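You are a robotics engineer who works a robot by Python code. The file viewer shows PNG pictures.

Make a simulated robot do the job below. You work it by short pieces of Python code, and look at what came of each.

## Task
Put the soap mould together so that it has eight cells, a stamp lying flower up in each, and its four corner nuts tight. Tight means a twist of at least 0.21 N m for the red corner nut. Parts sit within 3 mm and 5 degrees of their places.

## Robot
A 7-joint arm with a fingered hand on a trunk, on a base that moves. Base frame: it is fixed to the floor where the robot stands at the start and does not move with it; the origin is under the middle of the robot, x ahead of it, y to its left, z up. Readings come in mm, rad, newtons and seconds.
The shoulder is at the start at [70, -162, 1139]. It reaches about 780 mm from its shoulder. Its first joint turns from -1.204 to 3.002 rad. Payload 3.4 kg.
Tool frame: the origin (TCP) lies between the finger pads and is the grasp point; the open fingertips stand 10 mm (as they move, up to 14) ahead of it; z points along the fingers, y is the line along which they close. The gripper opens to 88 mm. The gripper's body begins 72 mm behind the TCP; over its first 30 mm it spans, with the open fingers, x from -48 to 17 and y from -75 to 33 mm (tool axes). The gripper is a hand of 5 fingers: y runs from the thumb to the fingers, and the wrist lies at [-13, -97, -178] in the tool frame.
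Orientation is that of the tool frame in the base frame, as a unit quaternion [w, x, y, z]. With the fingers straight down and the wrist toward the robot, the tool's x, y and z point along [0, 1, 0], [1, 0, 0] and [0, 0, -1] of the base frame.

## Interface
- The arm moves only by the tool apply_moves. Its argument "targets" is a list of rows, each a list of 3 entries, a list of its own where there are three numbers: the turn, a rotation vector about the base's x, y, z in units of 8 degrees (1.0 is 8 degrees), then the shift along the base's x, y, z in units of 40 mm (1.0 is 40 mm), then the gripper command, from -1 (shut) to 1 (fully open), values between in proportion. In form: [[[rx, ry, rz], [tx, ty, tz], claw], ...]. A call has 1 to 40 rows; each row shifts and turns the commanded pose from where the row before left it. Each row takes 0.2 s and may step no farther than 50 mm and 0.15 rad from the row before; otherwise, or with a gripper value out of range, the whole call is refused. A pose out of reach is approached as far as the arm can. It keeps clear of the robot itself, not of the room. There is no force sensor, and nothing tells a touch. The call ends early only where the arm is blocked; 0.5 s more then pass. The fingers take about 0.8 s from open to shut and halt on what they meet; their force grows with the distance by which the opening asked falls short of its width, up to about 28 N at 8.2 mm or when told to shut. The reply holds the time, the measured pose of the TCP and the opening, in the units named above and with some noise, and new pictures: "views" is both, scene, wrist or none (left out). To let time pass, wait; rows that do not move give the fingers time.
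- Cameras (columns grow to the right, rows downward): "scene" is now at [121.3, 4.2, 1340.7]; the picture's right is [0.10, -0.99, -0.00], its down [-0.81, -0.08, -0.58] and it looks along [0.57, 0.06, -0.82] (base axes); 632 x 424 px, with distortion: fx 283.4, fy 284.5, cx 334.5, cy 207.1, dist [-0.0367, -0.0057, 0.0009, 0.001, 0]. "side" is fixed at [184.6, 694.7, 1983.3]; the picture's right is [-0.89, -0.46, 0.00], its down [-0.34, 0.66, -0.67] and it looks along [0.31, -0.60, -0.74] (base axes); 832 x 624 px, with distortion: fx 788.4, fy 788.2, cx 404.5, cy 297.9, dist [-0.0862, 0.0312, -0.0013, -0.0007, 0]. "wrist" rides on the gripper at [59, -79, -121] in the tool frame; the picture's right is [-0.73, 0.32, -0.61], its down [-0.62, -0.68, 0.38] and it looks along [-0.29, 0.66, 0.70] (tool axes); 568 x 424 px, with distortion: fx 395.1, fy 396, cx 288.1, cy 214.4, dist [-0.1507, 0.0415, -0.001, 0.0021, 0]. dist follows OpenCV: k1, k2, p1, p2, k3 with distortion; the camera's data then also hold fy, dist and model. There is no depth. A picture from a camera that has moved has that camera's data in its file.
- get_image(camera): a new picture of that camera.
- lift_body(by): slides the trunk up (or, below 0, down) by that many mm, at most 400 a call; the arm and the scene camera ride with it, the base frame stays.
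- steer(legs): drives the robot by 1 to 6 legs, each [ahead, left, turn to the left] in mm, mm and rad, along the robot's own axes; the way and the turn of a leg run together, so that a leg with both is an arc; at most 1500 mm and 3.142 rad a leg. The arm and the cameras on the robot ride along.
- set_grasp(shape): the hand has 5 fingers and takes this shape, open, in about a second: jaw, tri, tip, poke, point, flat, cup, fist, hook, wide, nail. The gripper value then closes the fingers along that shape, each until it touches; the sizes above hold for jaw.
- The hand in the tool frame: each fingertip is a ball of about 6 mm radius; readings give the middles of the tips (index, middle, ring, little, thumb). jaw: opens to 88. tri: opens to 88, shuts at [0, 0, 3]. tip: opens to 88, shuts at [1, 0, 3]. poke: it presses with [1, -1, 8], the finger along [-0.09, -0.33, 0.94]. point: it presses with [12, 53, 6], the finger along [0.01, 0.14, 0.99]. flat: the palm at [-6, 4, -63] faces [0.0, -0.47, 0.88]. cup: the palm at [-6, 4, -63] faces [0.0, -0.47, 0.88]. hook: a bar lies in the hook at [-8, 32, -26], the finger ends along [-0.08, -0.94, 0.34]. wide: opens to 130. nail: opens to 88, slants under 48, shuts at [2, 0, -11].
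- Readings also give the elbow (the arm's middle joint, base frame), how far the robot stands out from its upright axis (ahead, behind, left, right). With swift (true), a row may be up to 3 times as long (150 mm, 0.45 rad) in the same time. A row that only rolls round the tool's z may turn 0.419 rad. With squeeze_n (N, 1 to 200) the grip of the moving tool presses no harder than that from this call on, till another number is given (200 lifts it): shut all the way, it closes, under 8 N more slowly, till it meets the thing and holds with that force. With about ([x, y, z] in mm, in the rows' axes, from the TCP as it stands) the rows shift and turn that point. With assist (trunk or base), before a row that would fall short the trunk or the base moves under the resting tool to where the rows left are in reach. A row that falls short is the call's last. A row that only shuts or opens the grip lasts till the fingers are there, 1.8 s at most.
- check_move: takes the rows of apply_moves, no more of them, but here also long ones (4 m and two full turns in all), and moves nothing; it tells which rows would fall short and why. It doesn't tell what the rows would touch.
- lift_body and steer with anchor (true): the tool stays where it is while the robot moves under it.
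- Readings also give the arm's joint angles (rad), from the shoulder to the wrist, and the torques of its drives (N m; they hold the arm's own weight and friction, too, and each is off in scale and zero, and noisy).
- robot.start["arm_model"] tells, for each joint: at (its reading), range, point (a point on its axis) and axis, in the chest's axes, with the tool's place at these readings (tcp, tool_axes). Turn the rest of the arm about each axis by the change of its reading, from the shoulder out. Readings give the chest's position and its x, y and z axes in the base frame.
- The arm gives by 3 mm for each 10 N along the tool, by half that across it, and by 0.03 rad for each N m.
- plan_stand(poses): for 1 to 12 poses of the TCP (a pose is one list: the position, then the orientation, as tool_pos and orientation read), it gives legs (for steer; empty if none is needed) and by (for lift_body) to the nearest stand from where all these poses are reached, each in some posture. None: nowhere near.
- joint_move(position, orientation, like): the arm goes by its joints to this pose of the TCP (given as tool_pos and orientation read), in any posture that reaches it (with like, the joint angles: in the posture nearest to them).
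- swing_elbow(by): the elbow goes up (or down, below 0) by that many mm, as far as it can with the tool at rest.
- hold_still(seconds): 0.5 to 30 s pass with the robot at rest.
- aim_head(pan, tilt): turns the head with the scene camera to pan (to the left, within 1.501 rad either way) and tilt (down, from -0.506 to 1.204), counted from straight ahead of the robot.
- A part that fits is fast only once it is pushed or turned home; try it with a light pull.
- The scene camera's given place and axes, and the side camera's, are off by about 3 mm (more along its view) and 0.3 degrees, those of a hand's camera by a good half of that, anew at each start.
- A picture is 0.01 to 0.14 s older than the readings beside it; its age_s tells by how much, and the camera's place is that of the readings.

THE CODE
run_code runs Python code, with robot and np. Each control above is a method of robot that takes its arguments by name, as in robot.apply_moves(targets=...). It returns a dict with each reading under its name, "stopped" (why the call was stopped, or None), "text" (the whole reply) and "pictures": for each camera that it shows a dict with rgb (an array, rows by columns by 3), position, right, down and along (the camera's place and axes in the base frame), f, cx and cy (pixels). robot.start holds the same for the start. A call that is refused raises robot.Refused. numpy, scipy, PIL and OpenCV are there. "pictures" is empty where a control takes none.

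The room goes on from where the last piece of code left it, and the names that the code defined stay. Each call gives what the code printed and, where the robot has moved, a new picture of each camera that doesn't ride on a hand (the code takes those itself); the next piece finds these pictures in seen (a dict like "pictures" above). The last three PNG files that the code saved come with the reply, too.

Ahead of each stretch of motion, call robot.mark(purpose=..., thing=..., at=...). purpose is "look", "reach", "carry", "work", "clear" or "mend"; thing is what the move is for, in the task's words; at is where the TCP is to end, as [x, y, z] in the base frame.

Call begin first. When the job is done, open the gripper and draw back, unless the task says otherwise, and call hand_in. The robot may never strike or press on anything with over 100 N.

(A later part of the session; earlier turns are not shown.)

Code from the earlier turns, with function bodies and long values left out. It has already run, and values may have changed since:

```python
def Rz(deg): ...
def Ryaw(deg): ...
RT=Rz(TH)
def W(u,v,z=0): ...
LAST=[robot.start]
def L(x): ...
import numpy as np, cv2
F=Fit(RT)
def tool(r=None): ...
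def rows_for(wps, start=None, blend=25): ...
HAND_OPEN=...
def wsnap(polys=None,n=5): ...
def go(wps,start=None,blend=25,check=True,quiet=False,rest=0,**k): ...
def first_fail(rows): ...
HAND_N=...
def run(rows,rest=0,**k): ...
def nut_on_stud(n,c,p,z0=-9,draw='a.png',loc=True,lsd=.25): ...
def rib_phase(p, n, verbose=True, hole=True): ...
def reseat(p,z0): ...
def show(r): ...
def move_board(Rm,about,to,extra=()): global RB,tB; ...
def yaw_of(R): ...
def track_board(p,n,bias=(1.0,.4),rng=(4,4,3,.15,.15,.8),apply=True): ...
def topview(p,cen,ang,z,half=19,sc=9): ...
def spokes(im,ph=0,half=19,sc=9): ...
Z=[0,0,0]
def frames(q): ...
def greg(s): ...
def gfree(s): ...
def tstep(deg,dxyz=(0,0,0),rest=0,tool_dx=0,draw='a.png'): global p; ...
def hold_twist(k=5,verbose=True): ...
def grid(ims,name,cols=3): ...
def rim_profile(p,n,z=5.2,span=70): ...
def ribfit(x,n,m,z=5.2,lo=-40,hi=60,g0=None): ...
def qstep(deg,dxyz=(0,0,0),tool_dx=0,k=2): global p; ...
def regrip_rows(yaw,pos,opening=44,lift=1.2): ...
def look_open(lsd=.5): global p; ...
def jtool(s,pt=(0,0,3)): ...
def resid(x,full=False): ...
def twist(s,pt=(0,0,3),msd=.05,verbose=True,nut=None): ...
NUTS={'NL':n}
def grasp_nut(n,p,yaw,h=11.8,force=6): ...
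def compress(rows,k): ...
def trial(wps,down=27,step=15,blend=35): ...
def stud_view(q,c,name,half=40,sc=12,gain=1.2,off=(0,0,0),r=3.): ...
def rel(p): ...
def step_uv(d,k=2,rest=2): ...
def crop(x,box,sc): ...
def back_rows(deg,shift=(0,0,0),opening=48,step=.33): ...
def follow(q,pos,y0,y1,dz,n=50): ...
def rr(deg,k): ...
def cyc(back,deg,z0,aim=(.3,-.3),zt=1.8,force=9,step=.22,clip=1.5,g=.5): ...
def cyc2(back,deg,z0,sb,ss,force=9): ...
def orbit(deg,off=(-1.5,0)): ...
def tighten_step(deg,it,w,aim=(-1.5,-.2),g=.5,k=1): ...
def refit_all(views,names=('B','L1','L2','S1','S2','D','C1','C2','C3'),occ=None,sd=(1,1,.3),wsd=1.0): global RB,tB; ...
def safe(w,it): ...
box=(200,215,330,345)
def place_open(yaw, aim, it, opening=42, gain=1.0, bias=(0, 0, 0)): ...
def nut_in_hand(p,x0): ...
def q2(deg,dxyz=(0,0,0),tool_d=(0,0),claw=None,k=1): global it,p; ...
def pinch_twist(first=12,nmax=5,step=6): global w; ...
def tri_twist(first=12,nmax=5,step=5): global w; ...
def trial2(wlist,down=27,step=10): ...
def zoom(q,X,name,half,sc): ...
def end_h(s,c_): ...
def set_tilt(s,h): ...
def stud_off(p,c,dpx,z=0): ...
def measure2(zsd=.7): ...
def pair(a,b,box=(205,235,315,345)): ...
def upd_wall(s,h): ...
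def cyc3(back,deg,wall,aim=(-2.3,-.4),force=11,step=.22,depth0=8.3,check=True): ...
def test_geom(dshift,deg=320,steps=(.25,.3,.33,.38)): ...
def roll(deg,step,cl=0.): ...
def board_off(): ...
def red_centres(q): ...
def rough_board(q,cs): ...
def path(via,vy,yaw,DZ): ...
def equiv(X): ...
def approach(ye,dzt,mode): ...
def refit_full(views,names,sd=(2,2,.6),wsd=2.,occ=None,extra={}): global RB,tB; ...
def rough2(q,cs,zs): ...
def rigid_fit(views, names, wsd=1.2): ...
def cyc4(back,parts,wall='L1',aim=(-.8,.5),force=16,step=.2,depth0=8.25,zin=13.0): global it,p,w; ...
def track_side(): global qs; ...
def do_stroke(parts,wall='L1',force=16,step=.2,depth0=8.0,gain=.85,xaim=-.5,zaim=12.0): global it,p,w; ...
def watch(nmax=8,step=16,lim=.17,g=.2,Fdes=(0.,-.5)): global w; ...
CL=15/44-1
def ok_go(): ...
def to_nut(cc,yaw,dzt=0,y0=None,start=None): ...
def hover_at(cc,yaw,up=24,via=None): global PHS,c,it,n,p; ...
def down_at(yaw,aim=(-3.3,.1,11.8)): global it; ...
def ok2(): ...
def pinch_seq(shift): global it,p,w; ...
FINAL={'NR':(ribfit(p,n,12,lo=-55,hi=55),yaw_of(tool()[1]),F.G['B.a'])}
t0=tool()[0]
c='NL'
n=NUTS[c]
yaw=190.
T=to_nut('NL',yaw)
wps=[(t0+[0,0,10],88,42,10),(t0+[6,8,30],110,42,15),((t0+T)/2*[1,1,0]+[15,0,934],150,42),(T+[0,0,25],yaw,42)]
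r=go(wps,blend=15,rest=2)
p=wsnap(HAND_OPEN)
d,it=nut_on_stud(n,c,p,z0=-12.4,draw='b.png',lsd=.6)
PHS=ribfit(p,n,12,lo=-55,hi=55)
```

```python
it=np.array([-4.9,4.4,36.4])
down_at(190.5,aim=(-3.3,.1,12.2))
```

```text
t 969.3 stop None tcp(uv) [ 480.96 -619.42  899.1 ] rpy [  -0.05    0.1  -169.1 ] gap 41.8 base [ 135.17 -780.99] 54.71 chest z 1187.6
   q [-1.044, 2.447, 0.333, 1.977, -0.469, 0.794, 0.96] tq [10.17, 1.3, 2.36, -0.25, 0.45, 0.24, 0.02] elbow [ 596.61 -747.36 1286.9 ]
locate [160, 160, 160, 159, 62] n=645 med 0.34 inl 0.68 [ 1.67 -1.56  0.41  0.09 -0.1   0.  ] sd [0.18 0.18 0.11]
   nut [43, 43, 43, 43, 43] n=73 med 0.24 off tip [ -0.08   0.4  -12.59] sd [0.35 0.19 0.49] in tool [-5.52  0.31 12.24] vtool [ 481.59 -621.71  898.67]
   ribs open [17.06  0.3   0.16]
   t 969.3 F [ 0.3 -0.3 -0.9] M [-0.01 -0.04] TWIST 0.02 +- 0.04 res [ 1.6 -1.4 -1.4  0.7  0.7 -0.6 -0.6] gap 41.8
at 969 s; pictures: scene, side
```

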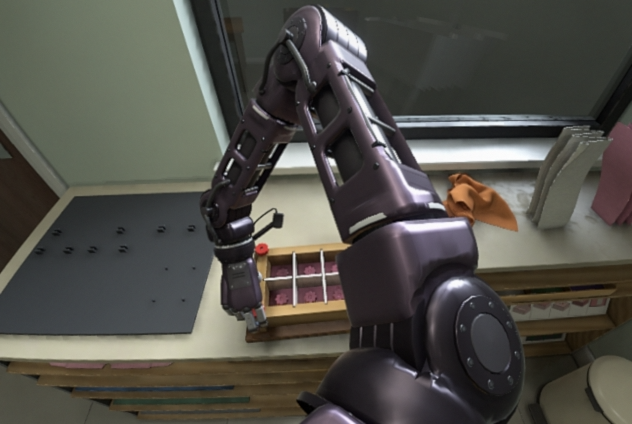

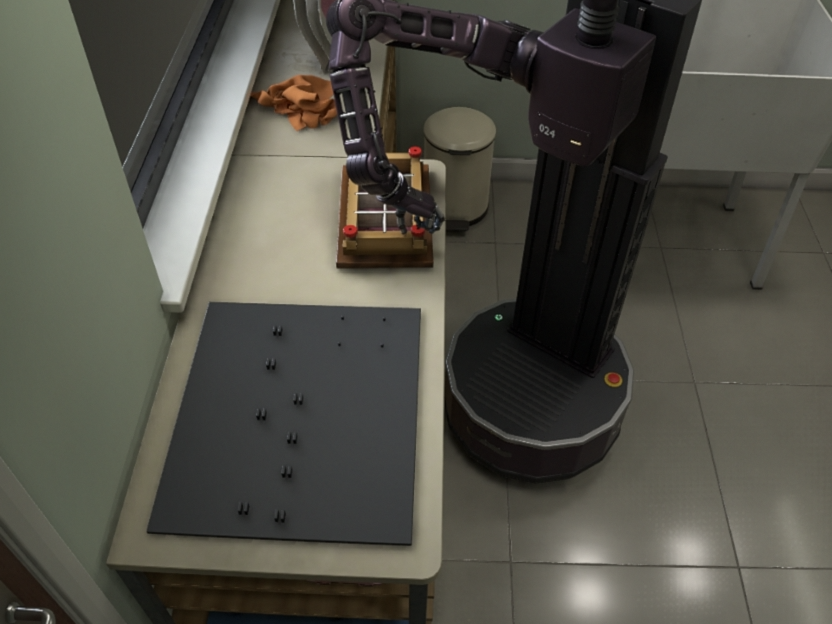

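```python
robot.mark(purpose='work',thing='corner nut',at=L(W(*tool()[0])))
dd=tool()[1]@np.array([-2.2,.2,.3])
r=run([[Z,(RT@dd/40).tolist(),36/44-1]],rest=1)
it=look_open(); twist(LAST[0]); it_open=it.copy()
assert abs(it[0]+3.3)<2.2
pinch_seq([np.clip((it[0]+3.3)*.7,-1.2,1.2),np.clip((it[1]-.1)*.8,-1.5,1.5),0])
```

```text
t 970.2 stop None tcp(uv) [ 481.43 -616.54  899.2 ] rpy [  -0.05    0.1  -169.2 ] gap 35.0 base [ 135.17 -780.99] 54.71 chest z 1187.6
   q [-1.047, 2.45, 0.339, 1.97, -0.466, 0.796, 0.958] tq [10.23, 2.16, 2.4, -0.16, 0.37, 0.2, 0.06] elbow [ 594.89 -746.55 1287.1 ]
   tips [[7.4, 23.4, 3.6], [-7.5, 23.9, 2.7]] [0.1, -23.7, 3.0] roll room [1.745, -0.698]
locate [175, 175, 175, 174, 47] n=662 med 0.32 inl 0.69 [ 0.97 -2.63 -1.64  0.06 -0.11 -0.1 ] sd [0.18 0.13 0.1 ]
   nut [42, 42, 42, 42, 42] n=66 med 0.18 off tip [ -0.19   0.38 -12.66] sd [0.35 0.18 0.48] in tool [-3.6   1.45 11.81] vtool [ 482.26 -619.65  898.17]
   ribs open [17.8   0.38  0.21]
   t 970.2 F [ 0.2 -0.2 -0.5] M [ 0.02 -0.01] TWIST 0.03 +- 0.04 res [ 1.9  1.5 -1.   1.4 -0.2 -0.8  0.1] gap 35.0
t 971.6 stop None tcp(uv) [ 479.89 -617.7   899.7 ] rpy [  -0.05    0.1  -169.1 ] gap 18.1 base [ 135.26 -781.03] 54.71 chest z 1187.2
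   q [-1.045, 2.454, 0.337, 1.977, -0.466, 0.791, 0.963] tq [10.18, 2.31, 3.32, 0.88, 1.11, 0.18, 0.03] elbow [ 599.13 -745.99 1285.3 ]
   tips [[8.1, 13.2, 3.1], [-7.5, 14.6, 3.6]] [1.5, -18.1, 2.0] roll room [1.745, -0.698]
[-3.15 -1.43 10.34] [18.64  0.22  0.2 ]
   t 971.6 F [-1.9  2.7 -1.1] M [ 0.02 -0.01] TWIST 0.04 +- 0.04 res [ 1.9  1.3 -1.   1.4 -0.2 -0.8  0. ] gap 18.1
yaw 178.9 twist 0.10 [0.1] F [-3.5  4.5  0.9] nut [-3.7 -1.  12.9] rib 17.8 (a 0.29) tips [ 8.2 11.9  2.6] [-8.2 14.3  2.7] [ -1.5 -18.7   2.1] gap 19.6 tcp [ 477.9 -617.4  897.9]
yaw 174.9 twist 0.21 [0.21] F [-3.4  5.7 -1.1] nut [-2.8 -1.7 11.7] rib 17.4 (a 0.32) tips [ 7.8 11.6  1.7] [-8.2 14.3  2.7] [ -1.5 -18.7   2.1] gap 19.1 tcp [ 478.  -617.1  898.2]
yaw 171.5 twist 0.20 [0.22 0.19] F [-3.1  5.4 -0.5] nut [-2.  -1.9 12.4] rib 17.3 (a 0.35) tips [ 8.3 12.5  3.1] [-8.4 14.1  2. ] [ -0.9 -19.6   3.1] gap 18.6 tcp [ 478.3 -616.2  898.6]
at 974 s; pictures: scene, side, a.png
```

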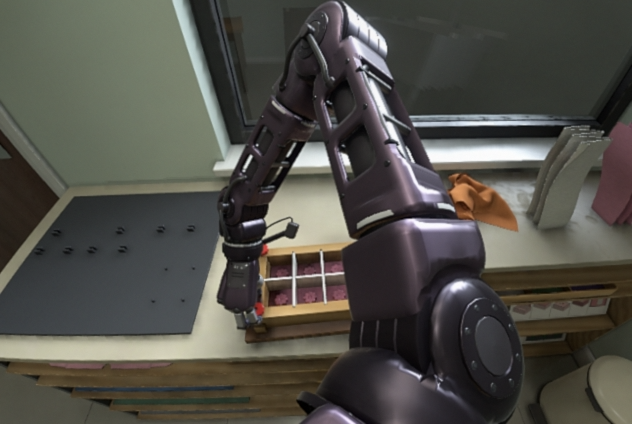

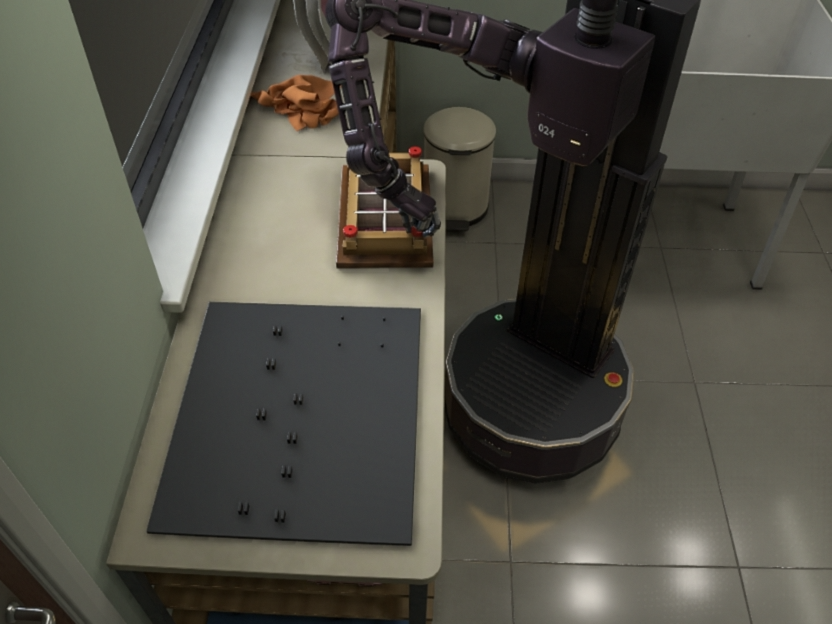

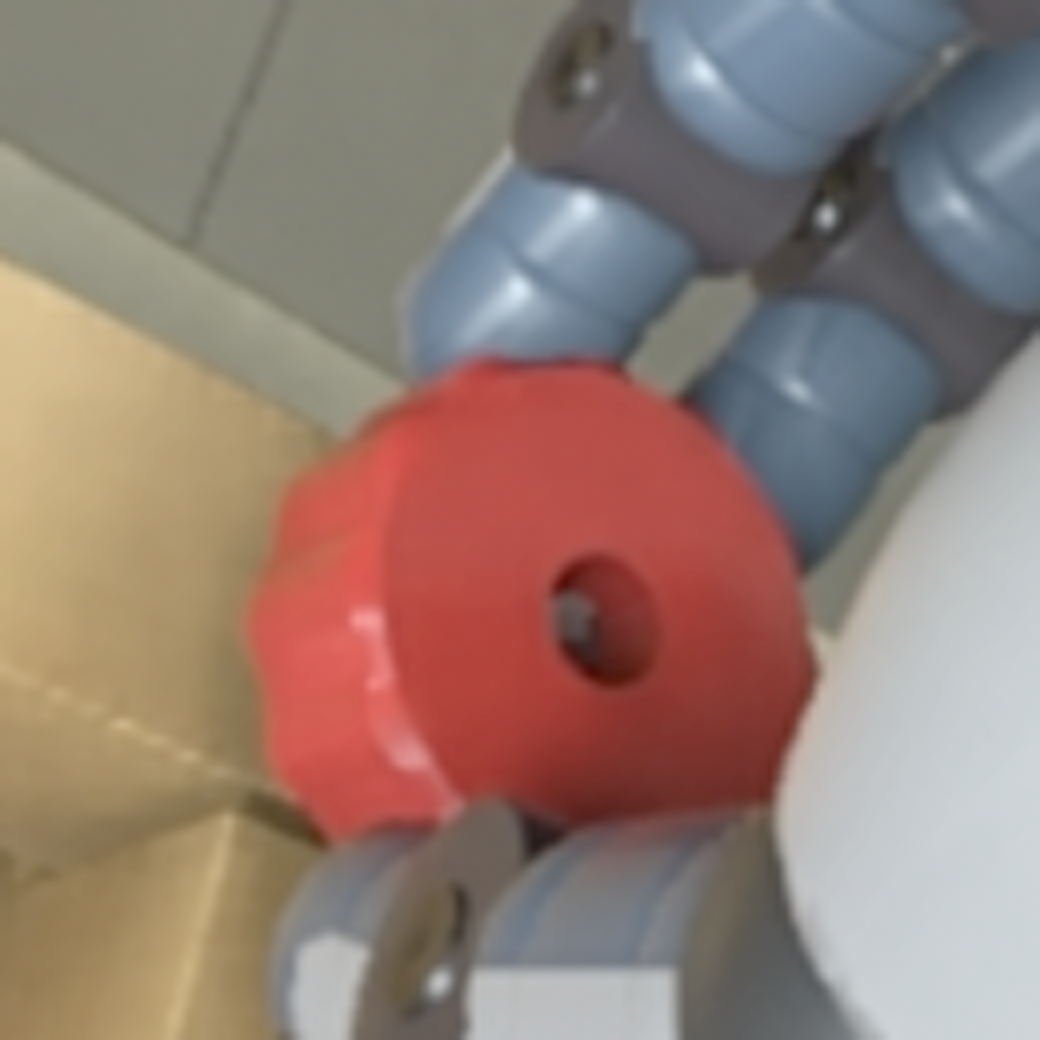

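```python
w=q2(2.5,orbit(2.5,(-2,-1.5)),tool_d=(-.2,0),k=3)
cv2.imwrite('a.png',np.clip(255*(crop(p,box,8)/255.)**.7,0,255).astype(np.uint8)[...,::-1])
```

```text
yaw 169.0 twist 0.14 [0.17 0.12 0.12] F [ 1.8  5.2 -0.2] nut [ 0.2 -1.9 13.1] rib 17.7 (a 0.35) tips [ 6.6 14.5  3.1] [-8.3 13.   2.2] [  0.  -20.2   1.2] gap 19.1 tcp [ 477.3 -613.6  898.7]
at 976 s; pictures: scene, side, a.png
```

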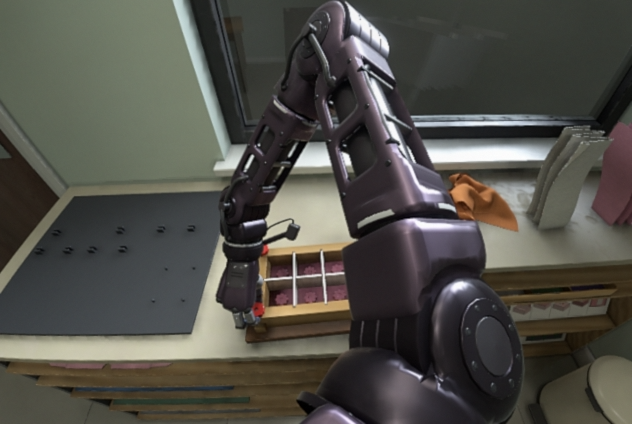

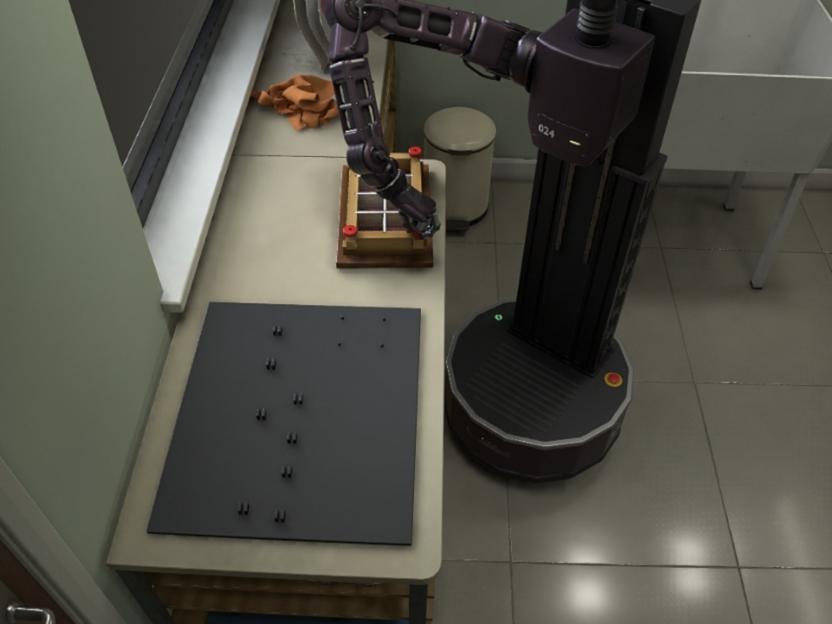

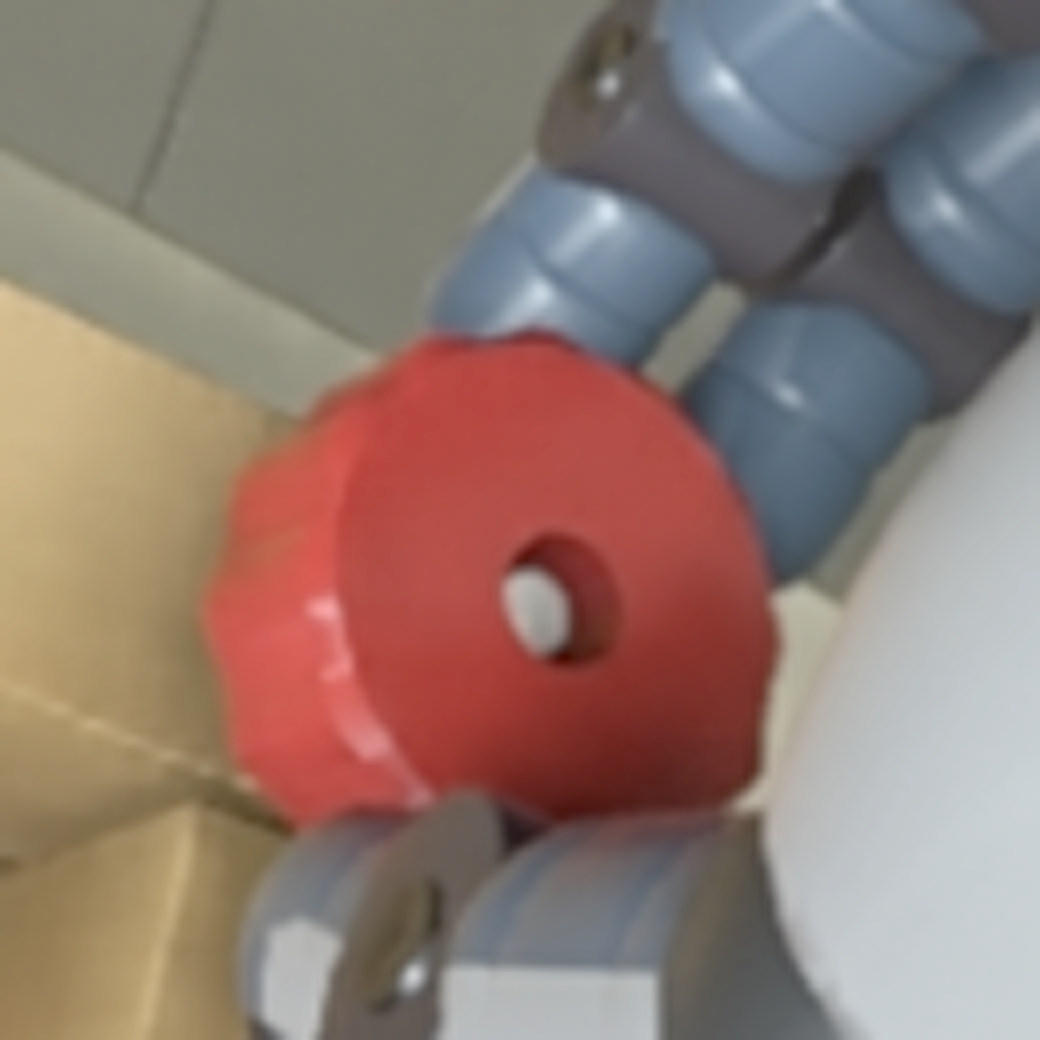

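```python
w=q2(3,(0,0,0),tool_d=(-1.8,-2.2),k=2)
cv2.imwrite('a.png',np.clip(255*(crop(p,box,8)/255.)**.7,0,255).astype(np.uint8)[...,::-1])
```

```text
yaw 166.3 twist 0.14 [0.15 0.12] F [ 1.3  2.1 -1.5] nut [ 2.3 -2.5 11.1] rib 17.1 (a 0.32) tips [ 6.9 14.8  2.6] [-8.3 13.   2.2] [ -0.7 -18.6   2.3] gap 19.4 tcp [ 480.4 -612.1  899.6]
at 977 s; pictures: scene, side, a.png
```

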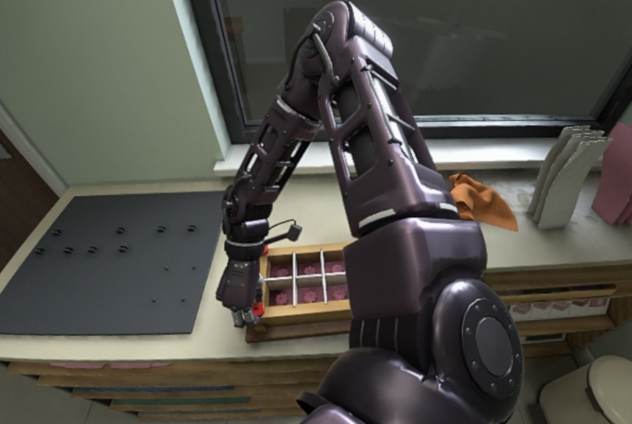

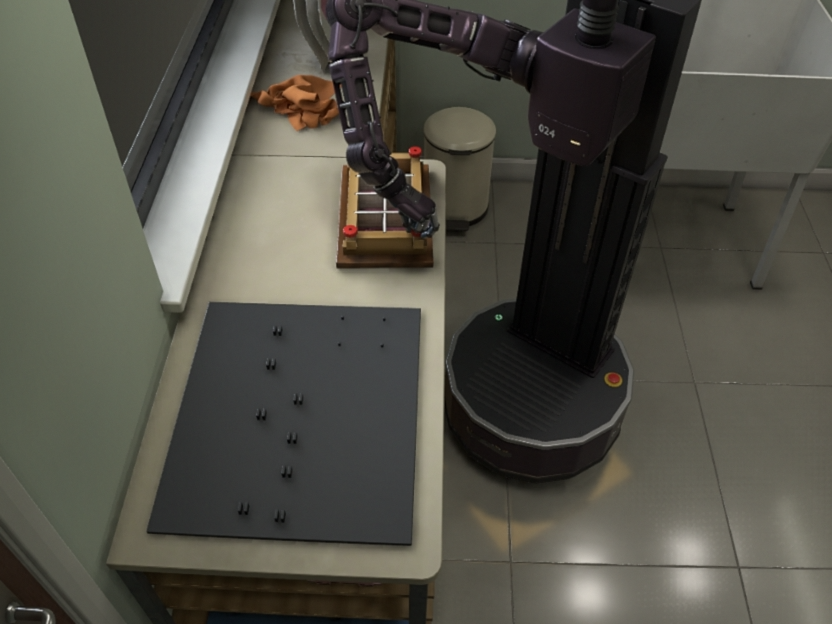

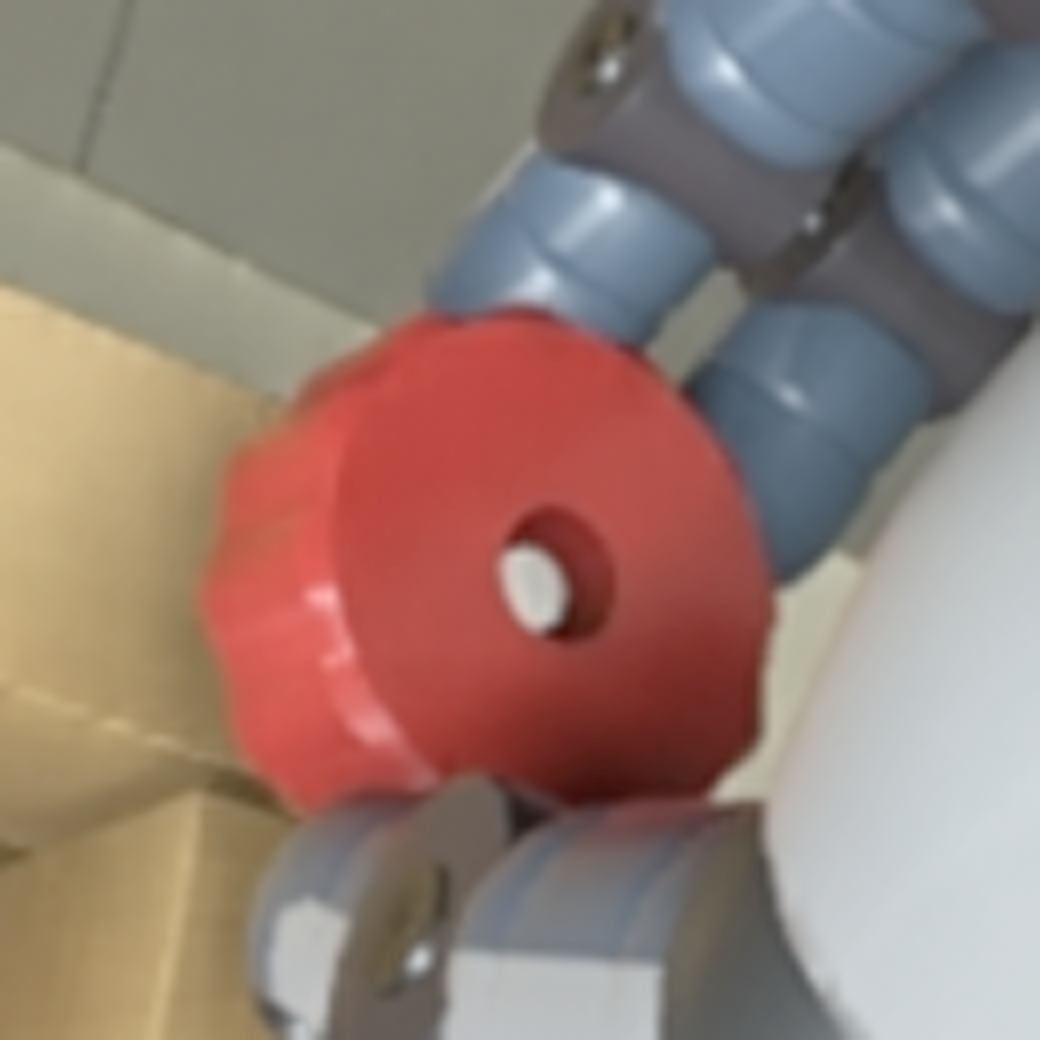

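```python
robot.mark(purpose='mend',thing='corner nut',at=L(W(*tool()[0])))
t0,R0=tool(); it0=np.array([2.3-.3,-2.5+.8,0])   # nut in the hand once the side load is gone
nutp=t0+R0@it0; Y=190.5; T=nutp-Ryaw(Y)@np.array([-3.4,1.0,0]); d=T-t0; d[2]=0; print(d)
cl=40/44-1
rows=[[Z,Z,cl],[[0,0,1.0],(RT@(d*.6+[0,0,.6])/40).tolist(),cl],[[0,0,1.0],(RT@(d*.4)/40).tolist(),cl],[[0,0,(Y-166.2-16)/8],[0,0,-.6/40],cl]]
r=run(rows,rest=2); it=look_open(); twist(LAST[0])
```

```text
[ 2.78 -5.51  0.  ]
t 979.7 stop None tcp(uv) [ 481.96 -618.23  899.5 ] rpy [  -0.11    0.2  -169.87] gap 40.2 base [ 135.17 -780.99] 54.71 chest z 1186.5
   q [-1.04, 2.454, 0.328, 1.972, -0.454, 0.789, 0.955] tq [10.2, 2.17, 2.29, -0.04, 0.34, 0.19, 0.08] elbow [ 593.86 -746.62 1288.6 ]
   tips [[8.2, 25.4, 2.9], [-7.5, 25.9, 2.8]] [-1.0, -26.6, 3.2] roll room [1.745, -0.698]
locate [180, 180, 179, 153, 141] n=670 med 0.32 inl 0.68 [ 0.47 -1.14 -0.42  0.12 -0.09 -0.16] sd [0.18 0.14 0.11]
   nut [40, 40, 40, 40, 40] n=69 med 0.24 off tip [ -0.22   0.4  -12.68] sd [0.36 0.19 0.5 ] in tool [-3.32  1.79 12.6 ] vtool [ 482.44 -619.3   898.96]
   ribs open [16.42  0.31  0.16]
   t 979.7 F [ 0.3 -0.1 -0.2] M [ 0.03 -0.01] TWIST 0.05 +- 0.04 res [ 2.3  1.5 -1.   1.9 -0.4 -1.   0.2] gap 40.2
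at 980 s; pictures: scene, side
```

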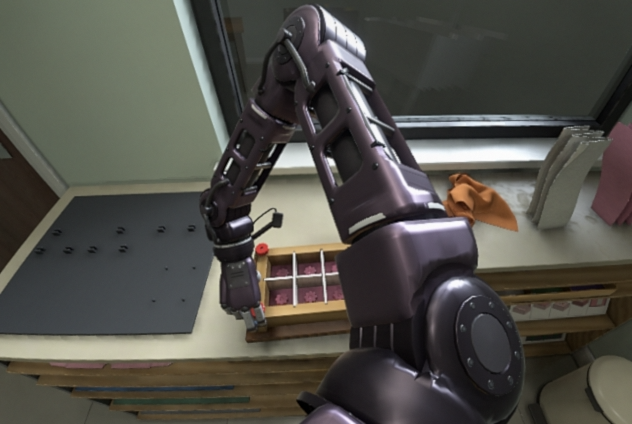

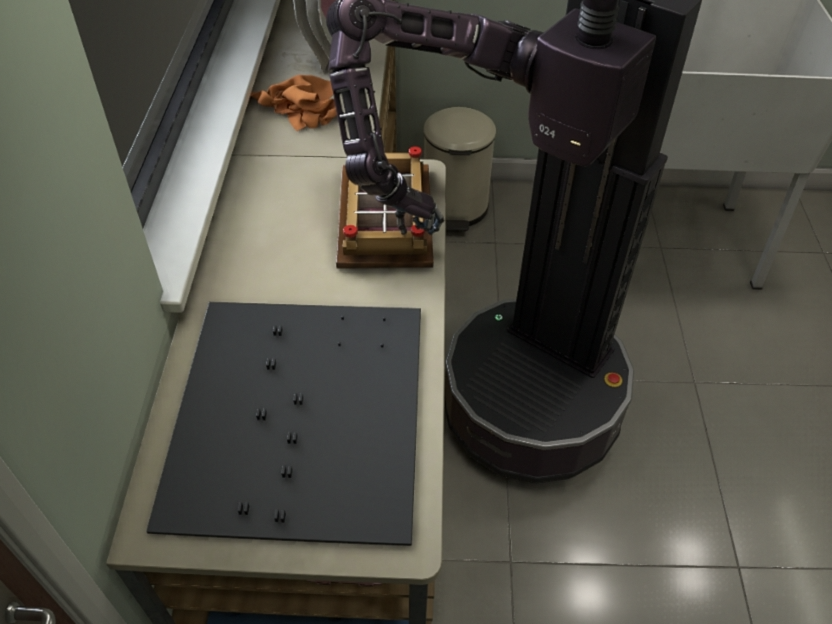

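```python
robot.mark(purpose='work',thing='corner nut',at=L(W(*tool()[0])))
pinch_seq([.4,.3,.6])
```

```text
t 981.6 stop None tcp(uv) [ 481.84 -618.95  898.5 ] rpy [  -0.11    0.2  -169.87] gap 17.2 base [ 135.13 -781.08] 54.71 chest z 1187.7
   q [-1.042, 2.454, 0.326, 1.974, -0.456, 0.787, 0.955] tq [10.53, 2.14, 3.51, -0.5, 0.69, -0.08, 0.03] elbow [ 593.86 -746.62 1288.6 ]
   tips [[11.1, 9.2, 2.6], [-11.0, 15.0, 3.0]] [-0.1, -16.2, 1.5] roll room [1.745, -0.698]
[-5.12  0.77 11.15] [19.59  0.35  0.15]
   t 981.6 F [-2.6  0.2 -1. ] M [0.03 0.01] TWIST 0.06 +- 0.04 res [ 0.9  0.9  0.4  1.3 -1.  -0.5  0.6] gap 17.2
yaw 178.5 twist 0.22 [0.22] F [-7.2  0.5 -0.6] nut [-6.2  0.2 11.4] rib 18.9 (a 0.40) tips [ 7.9 10.3  2.9] [-6.8 17.3  3.9] [ -3.  -17.    1.5] gap 18.2 tcp [ 480.6 -621.   898.4]
yaw 174.0 twist 0.19 [0.19] F [-7.5 -0.3 -0.2] nut [-7.9 -1.1 11.4] rib 14.9 (a 0.54) tips [7.3 8.8 2. ] [-7.2 15.7  3.2] [  1.8 -16.1   1.6] gap 18.1 tcp [ 479.7 -621.1  898. ]
at 984 s; pictures: scene, side, a.png
```

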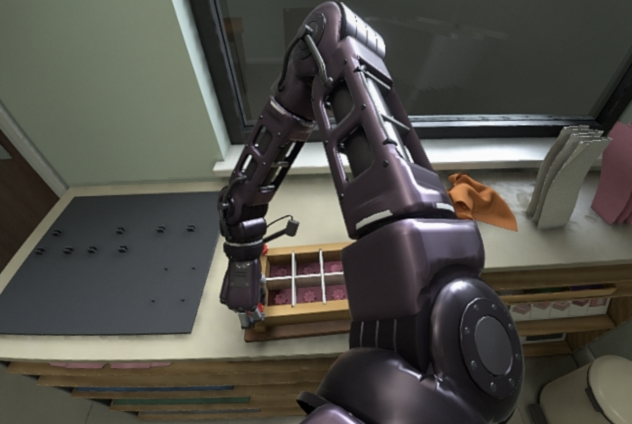

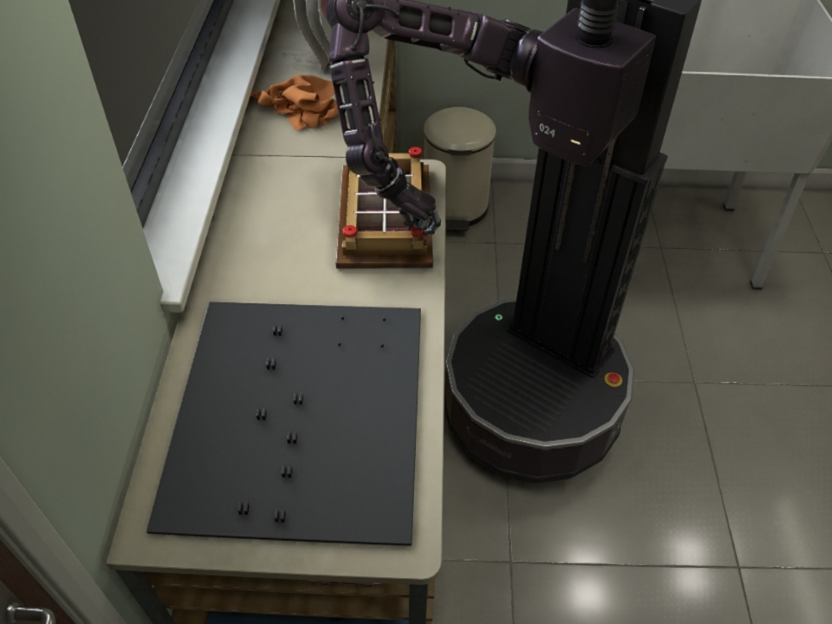

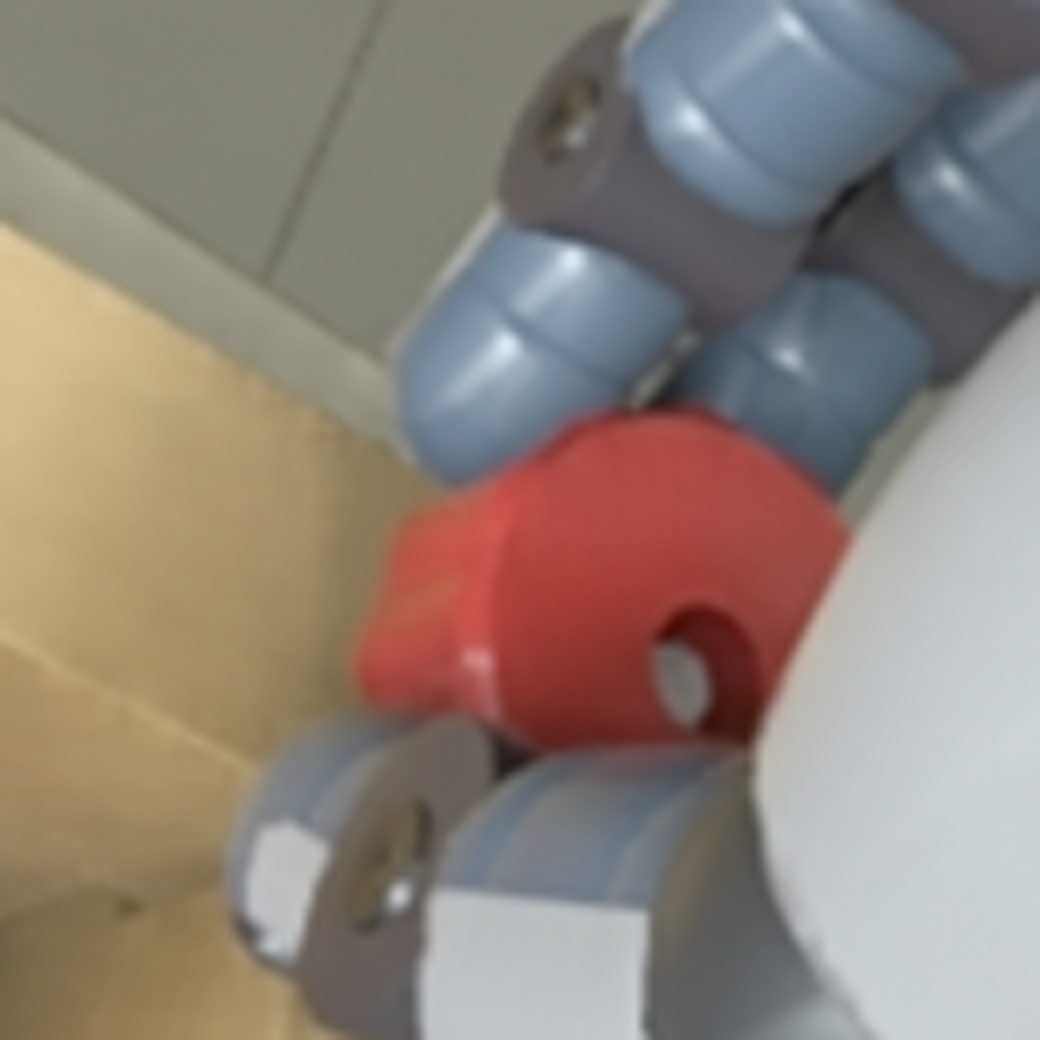

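```python
robot.mark(purpose='mend',thing='corner nut',at=L(W(*tool()[0])))
Ra=Ryaw(190.13); Rb=Ryaw(178.13)
moved=(Ra@np.array([-4.7,.5,0])-Rz(-12)@Ra@np.array([-4.7,.5,0]))+Ra@np.array([-.6,0,0])+(Rb@np.array([-5,.5,0])-Rz(-4.5)@Rb@np.array([-5,.5,0]))+Rb@np.array([-1.2,0,0])
Y=190.5; d=Ra@np.array([-3.7,1.5,0])-moved-Ryaw(Y)@np.array([-2.8,.7,0]); print(d)
cl=38/44-1
rows=[[Z,Z,cl],[[0,0,1.0],(RT@(d+[0,0,.6])/40).tolist(),cl],[[0,0,1.06],[0,0,-.6/40],cl]]
r=run(rows,rest=2); it=look_open(); twist(LAST[0])
```

```text
[ 0.5  -0.85  0.  ]
t 985.7 stop None tcp(uv) [ 479.93 -617.61  898.7 ] rpy [  -0.31    0.1  -169.77] gap 39.3 base [ 135.13 -781.08] 54.71 chest z 1187.3
   q [-1.054, 2.445, 0.342, 1.97, -0.468, 0.791, 0.965] tq [9.78, 2.14, 2.52, -0.43, 0.43, 0.18, 0.06] elbow [ 600.02 -747.85 1283.4 ]
   tips [[6.9, 25.3, 2.9], [-6.8, 24.8, 4.9]] [0.1, -26.2, 2.3] roll room [1.745, -0.698]
locate [138, 138, 136, 123, 91] n=615 med 0.33 inl 0.66 [ 0.51 -1.12 -1.15  0.17 -0.04  0.07] sd [0.19 0.2  0.12]
   nut [42, 42, 42, 42, 42] n=74 med 0.25 off tip [ -0.1    0.41 -12.79] sd [0.36 0.19 0.5 ] in tool [-3.49 -0.9  10.76] vtool [ 480.04 -619.97  896.97]
   ribs open [16.04  0.36  0.24]
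   t 985.7 F [-0.1 -0.2 -0.2] M [0.01 0.  ] TWIST 0.04 +- 0.04 res [ 0.6  1.5 -0.5  0.2  0.1 -0.2 -0. ] gap 39.3
at 986 s; pictures: scene, side
```

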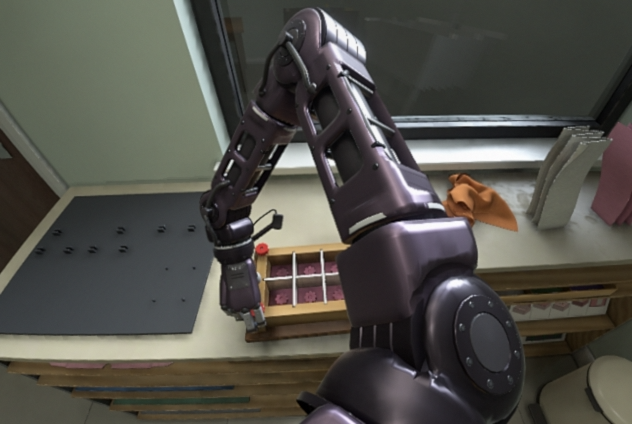

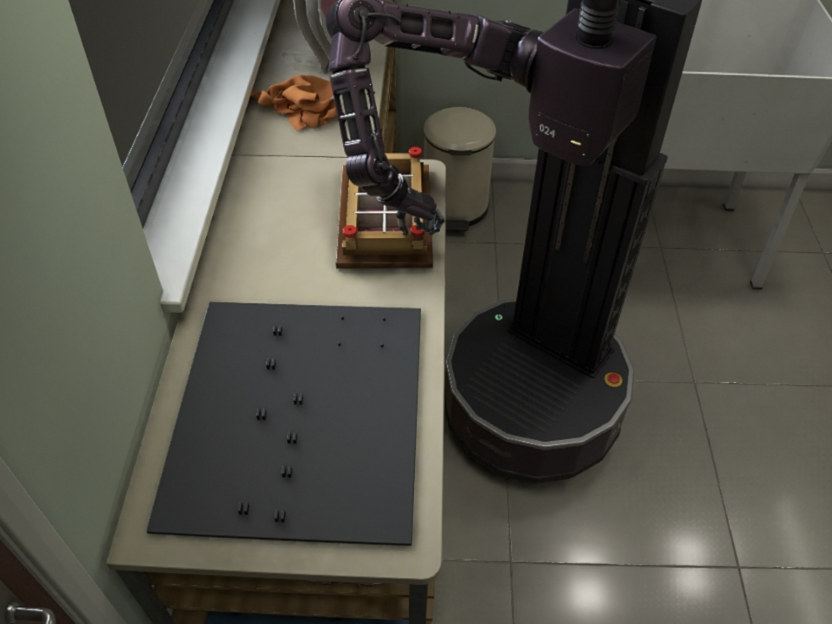

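```python
robot.mark(purpose='work',thing='corner nut',at=L(W(*tool()[0])))
dd=tool()[1]@np.array([-.5,-1.3,-1.0])
r=run([[Z,(RT@dd/40).tolist(),33/44-1],[Z,Z,CL]],rest=0,squeeze_n=200)
p=wsnap(HAND_N); it=nut_in_hand(p,(-4,0)); print(it,np.array(ribfit(p,n,12,lo=-55,hi=15))); w=twist(r,nut=it)
cv2.imwrite('a.png',np.clip(255*(crop(p,box,8)/255.)**.7,0,255).astype(np.uint8)[...,::-1])
```

```text
t 987.5 stop None tcp(uv) [ 481.23 -616.01  899.3 ] rpy [  -0.15    0.05 -169.87] gap 19.0 base [ 135.13 -781.08] 54.71 chest z 1187.3
   q [-1.049, 2.445, 0.342, 1.967, -0.466, 0.798, 0.967] tq [10.18, 1.52, 2.95, -0.24, 0.69, 0.16, 0.01] elbow [ 596.86 -748.47 1283.1 ]
   tips [[7.3, 13.3, 2.9], [-6.9, 17.3, 2.8]] [1.6, -15.7, 2.2] roll room [1.745, -0.698]
[-3.73  0.57 11.95] [18.7   0.27  0.16]
   t 987.5 F [-1.   0.4 -1.2] M [-0.   -0.02] TWIST 0.02 +- 0.04 res [ 0.9 -0.9 -0.8  0.4  0.4 -0.3 -0.4] gap 19.0
at 987 s; pictures: scene, side, a.png
```

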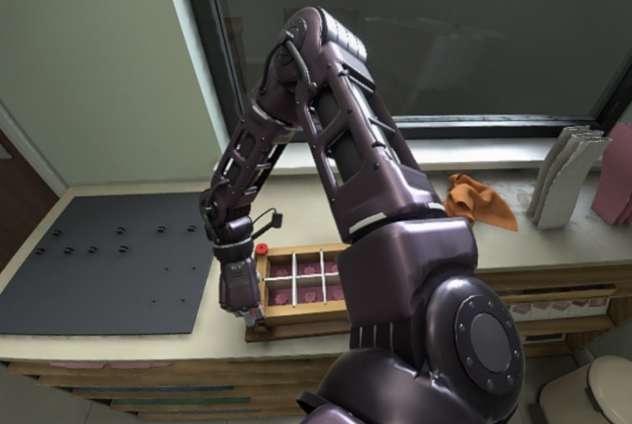

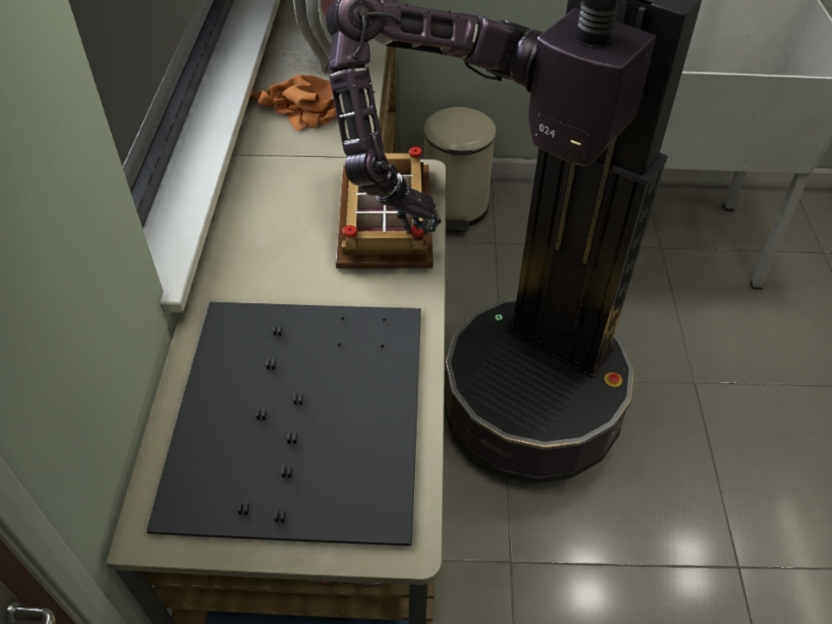

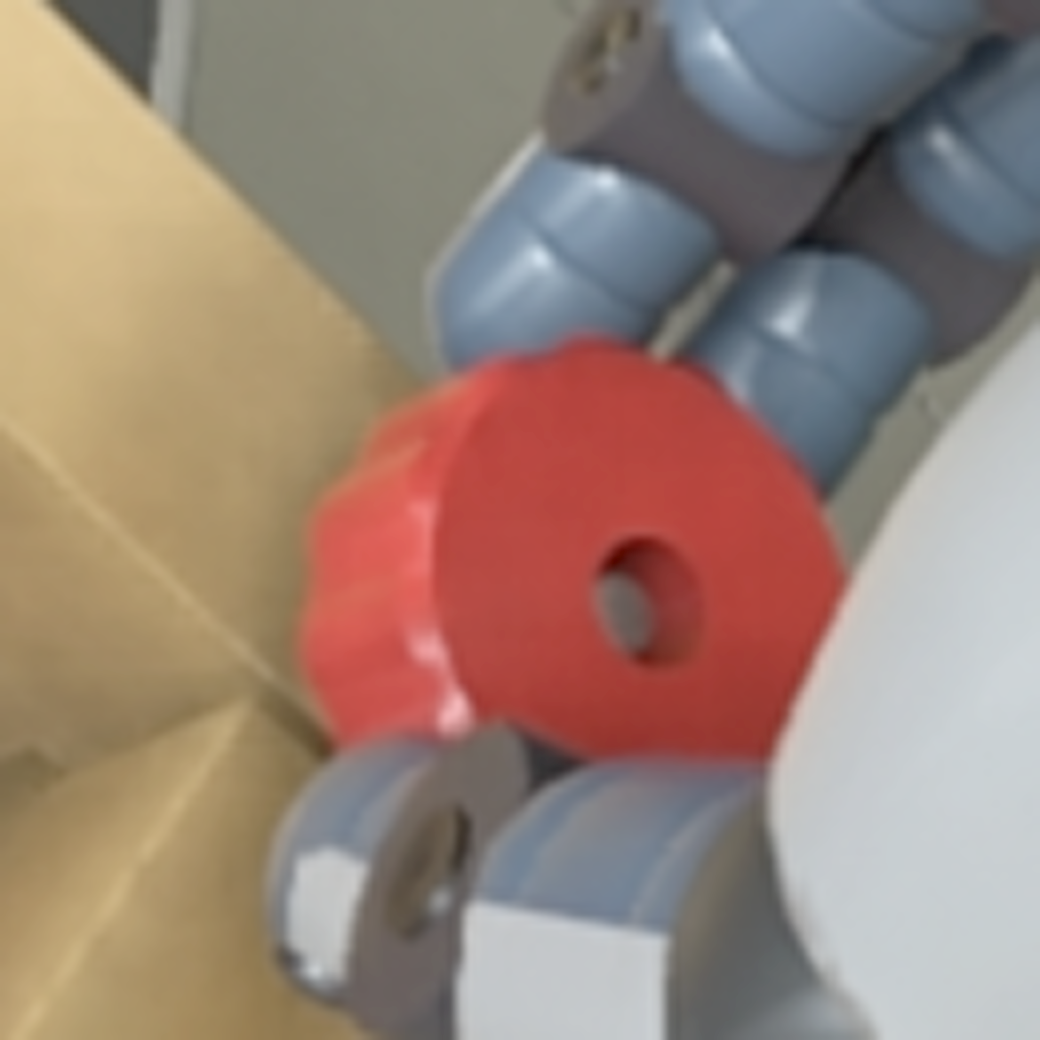

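```python
w=q2(12,orbit(12,(-4.7,.5)),tool_d=(-.8,1.0))
if ok2(): w=q2(4,orbit(4,(-5,.5)),tool_d=(-1.2,.6 if w[1]<3 else 0),k=2)
cv2.imwrite('a.png',np.clip(255*(crop(p,box,8)/255.)**.7,0,255).astype(np.uint8)[...,::-1])
```

```text
yaw 178.4 twist 0.11 [0.11] F [-3.   3.1 -0.7] nut [-4.4 -0.  12.6] rib 18.5 (a 0.30) tips [ 8.4 13.1  1.8] [-6.9 17.3  2.8] [ -2.4 -17.1   1.4] gap 20.3 tcp [ 480.3 -616.8  899.2]
yaw 174.5 twist 0.19 [0.18 0.21] F [-3.6  4.9 -0.2] nut [-3.1 -0.1 12.6] rib 18.8 (a 0.36) tips [ 7.  13.8  3.5] [-6.3 16.1  2.6] [ -1.2 -17.8   2.3] gap 19.5 tcp [ 481.  -615.3  900.4]
at 990 s; pictures: scene, side, a.png
```

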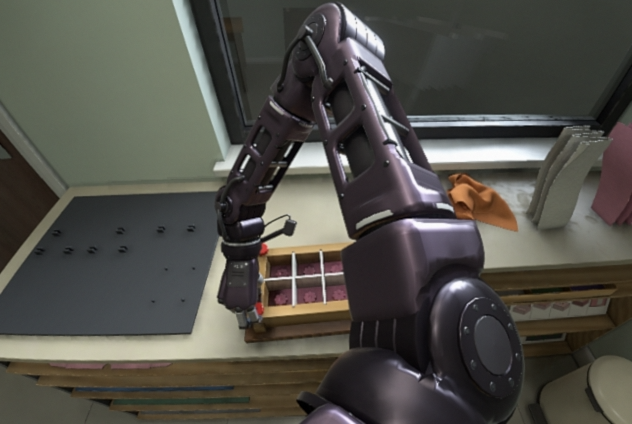

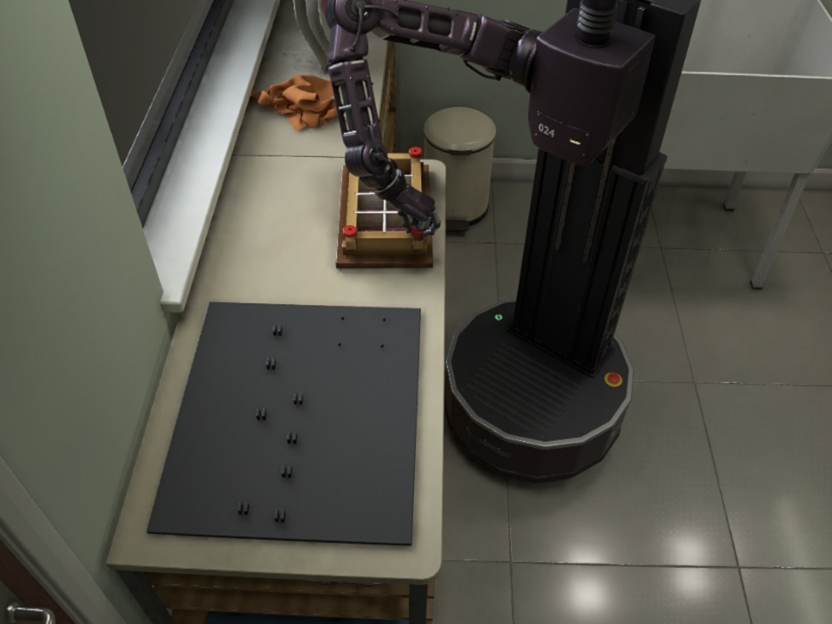

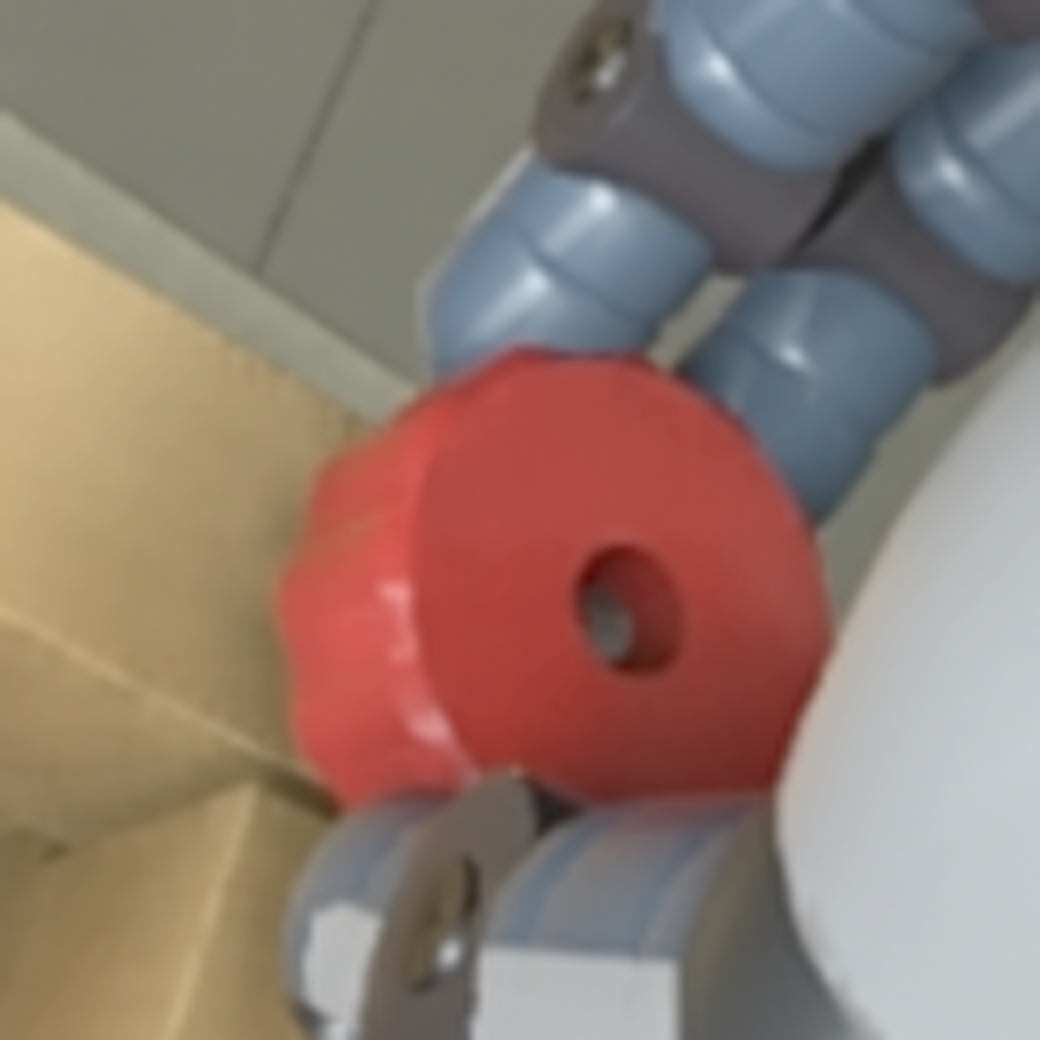

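```python
w=q2(3,(0,0,0),tool_d=(-.9,0),k=3)
if ok2() and .19<w[5]<.255: w=q2(2,orbit(2,(-2.3,0)),k=3)
cv2.imwrite('a.png',np.clip(255*(crop(p,box,8)/255.)**.7,0,255).astype(np.uint8)[...,::-1])
```

```text
yaw 171.7 twist 0.26 [0.31 0.23 0.23] F [-2.3  3.   0.3] nut [-3.   0.6 13.3] rib 17.8 (a 0.38) tips [ 7.  13.8  3.5] [-6.3 16.1  2.6] [ -1.2 -17.8   2.3] gap 20.0 tcp [ 481.2 -614.9  900.3]
at 992 s; pictures: scene, side, a.png
```

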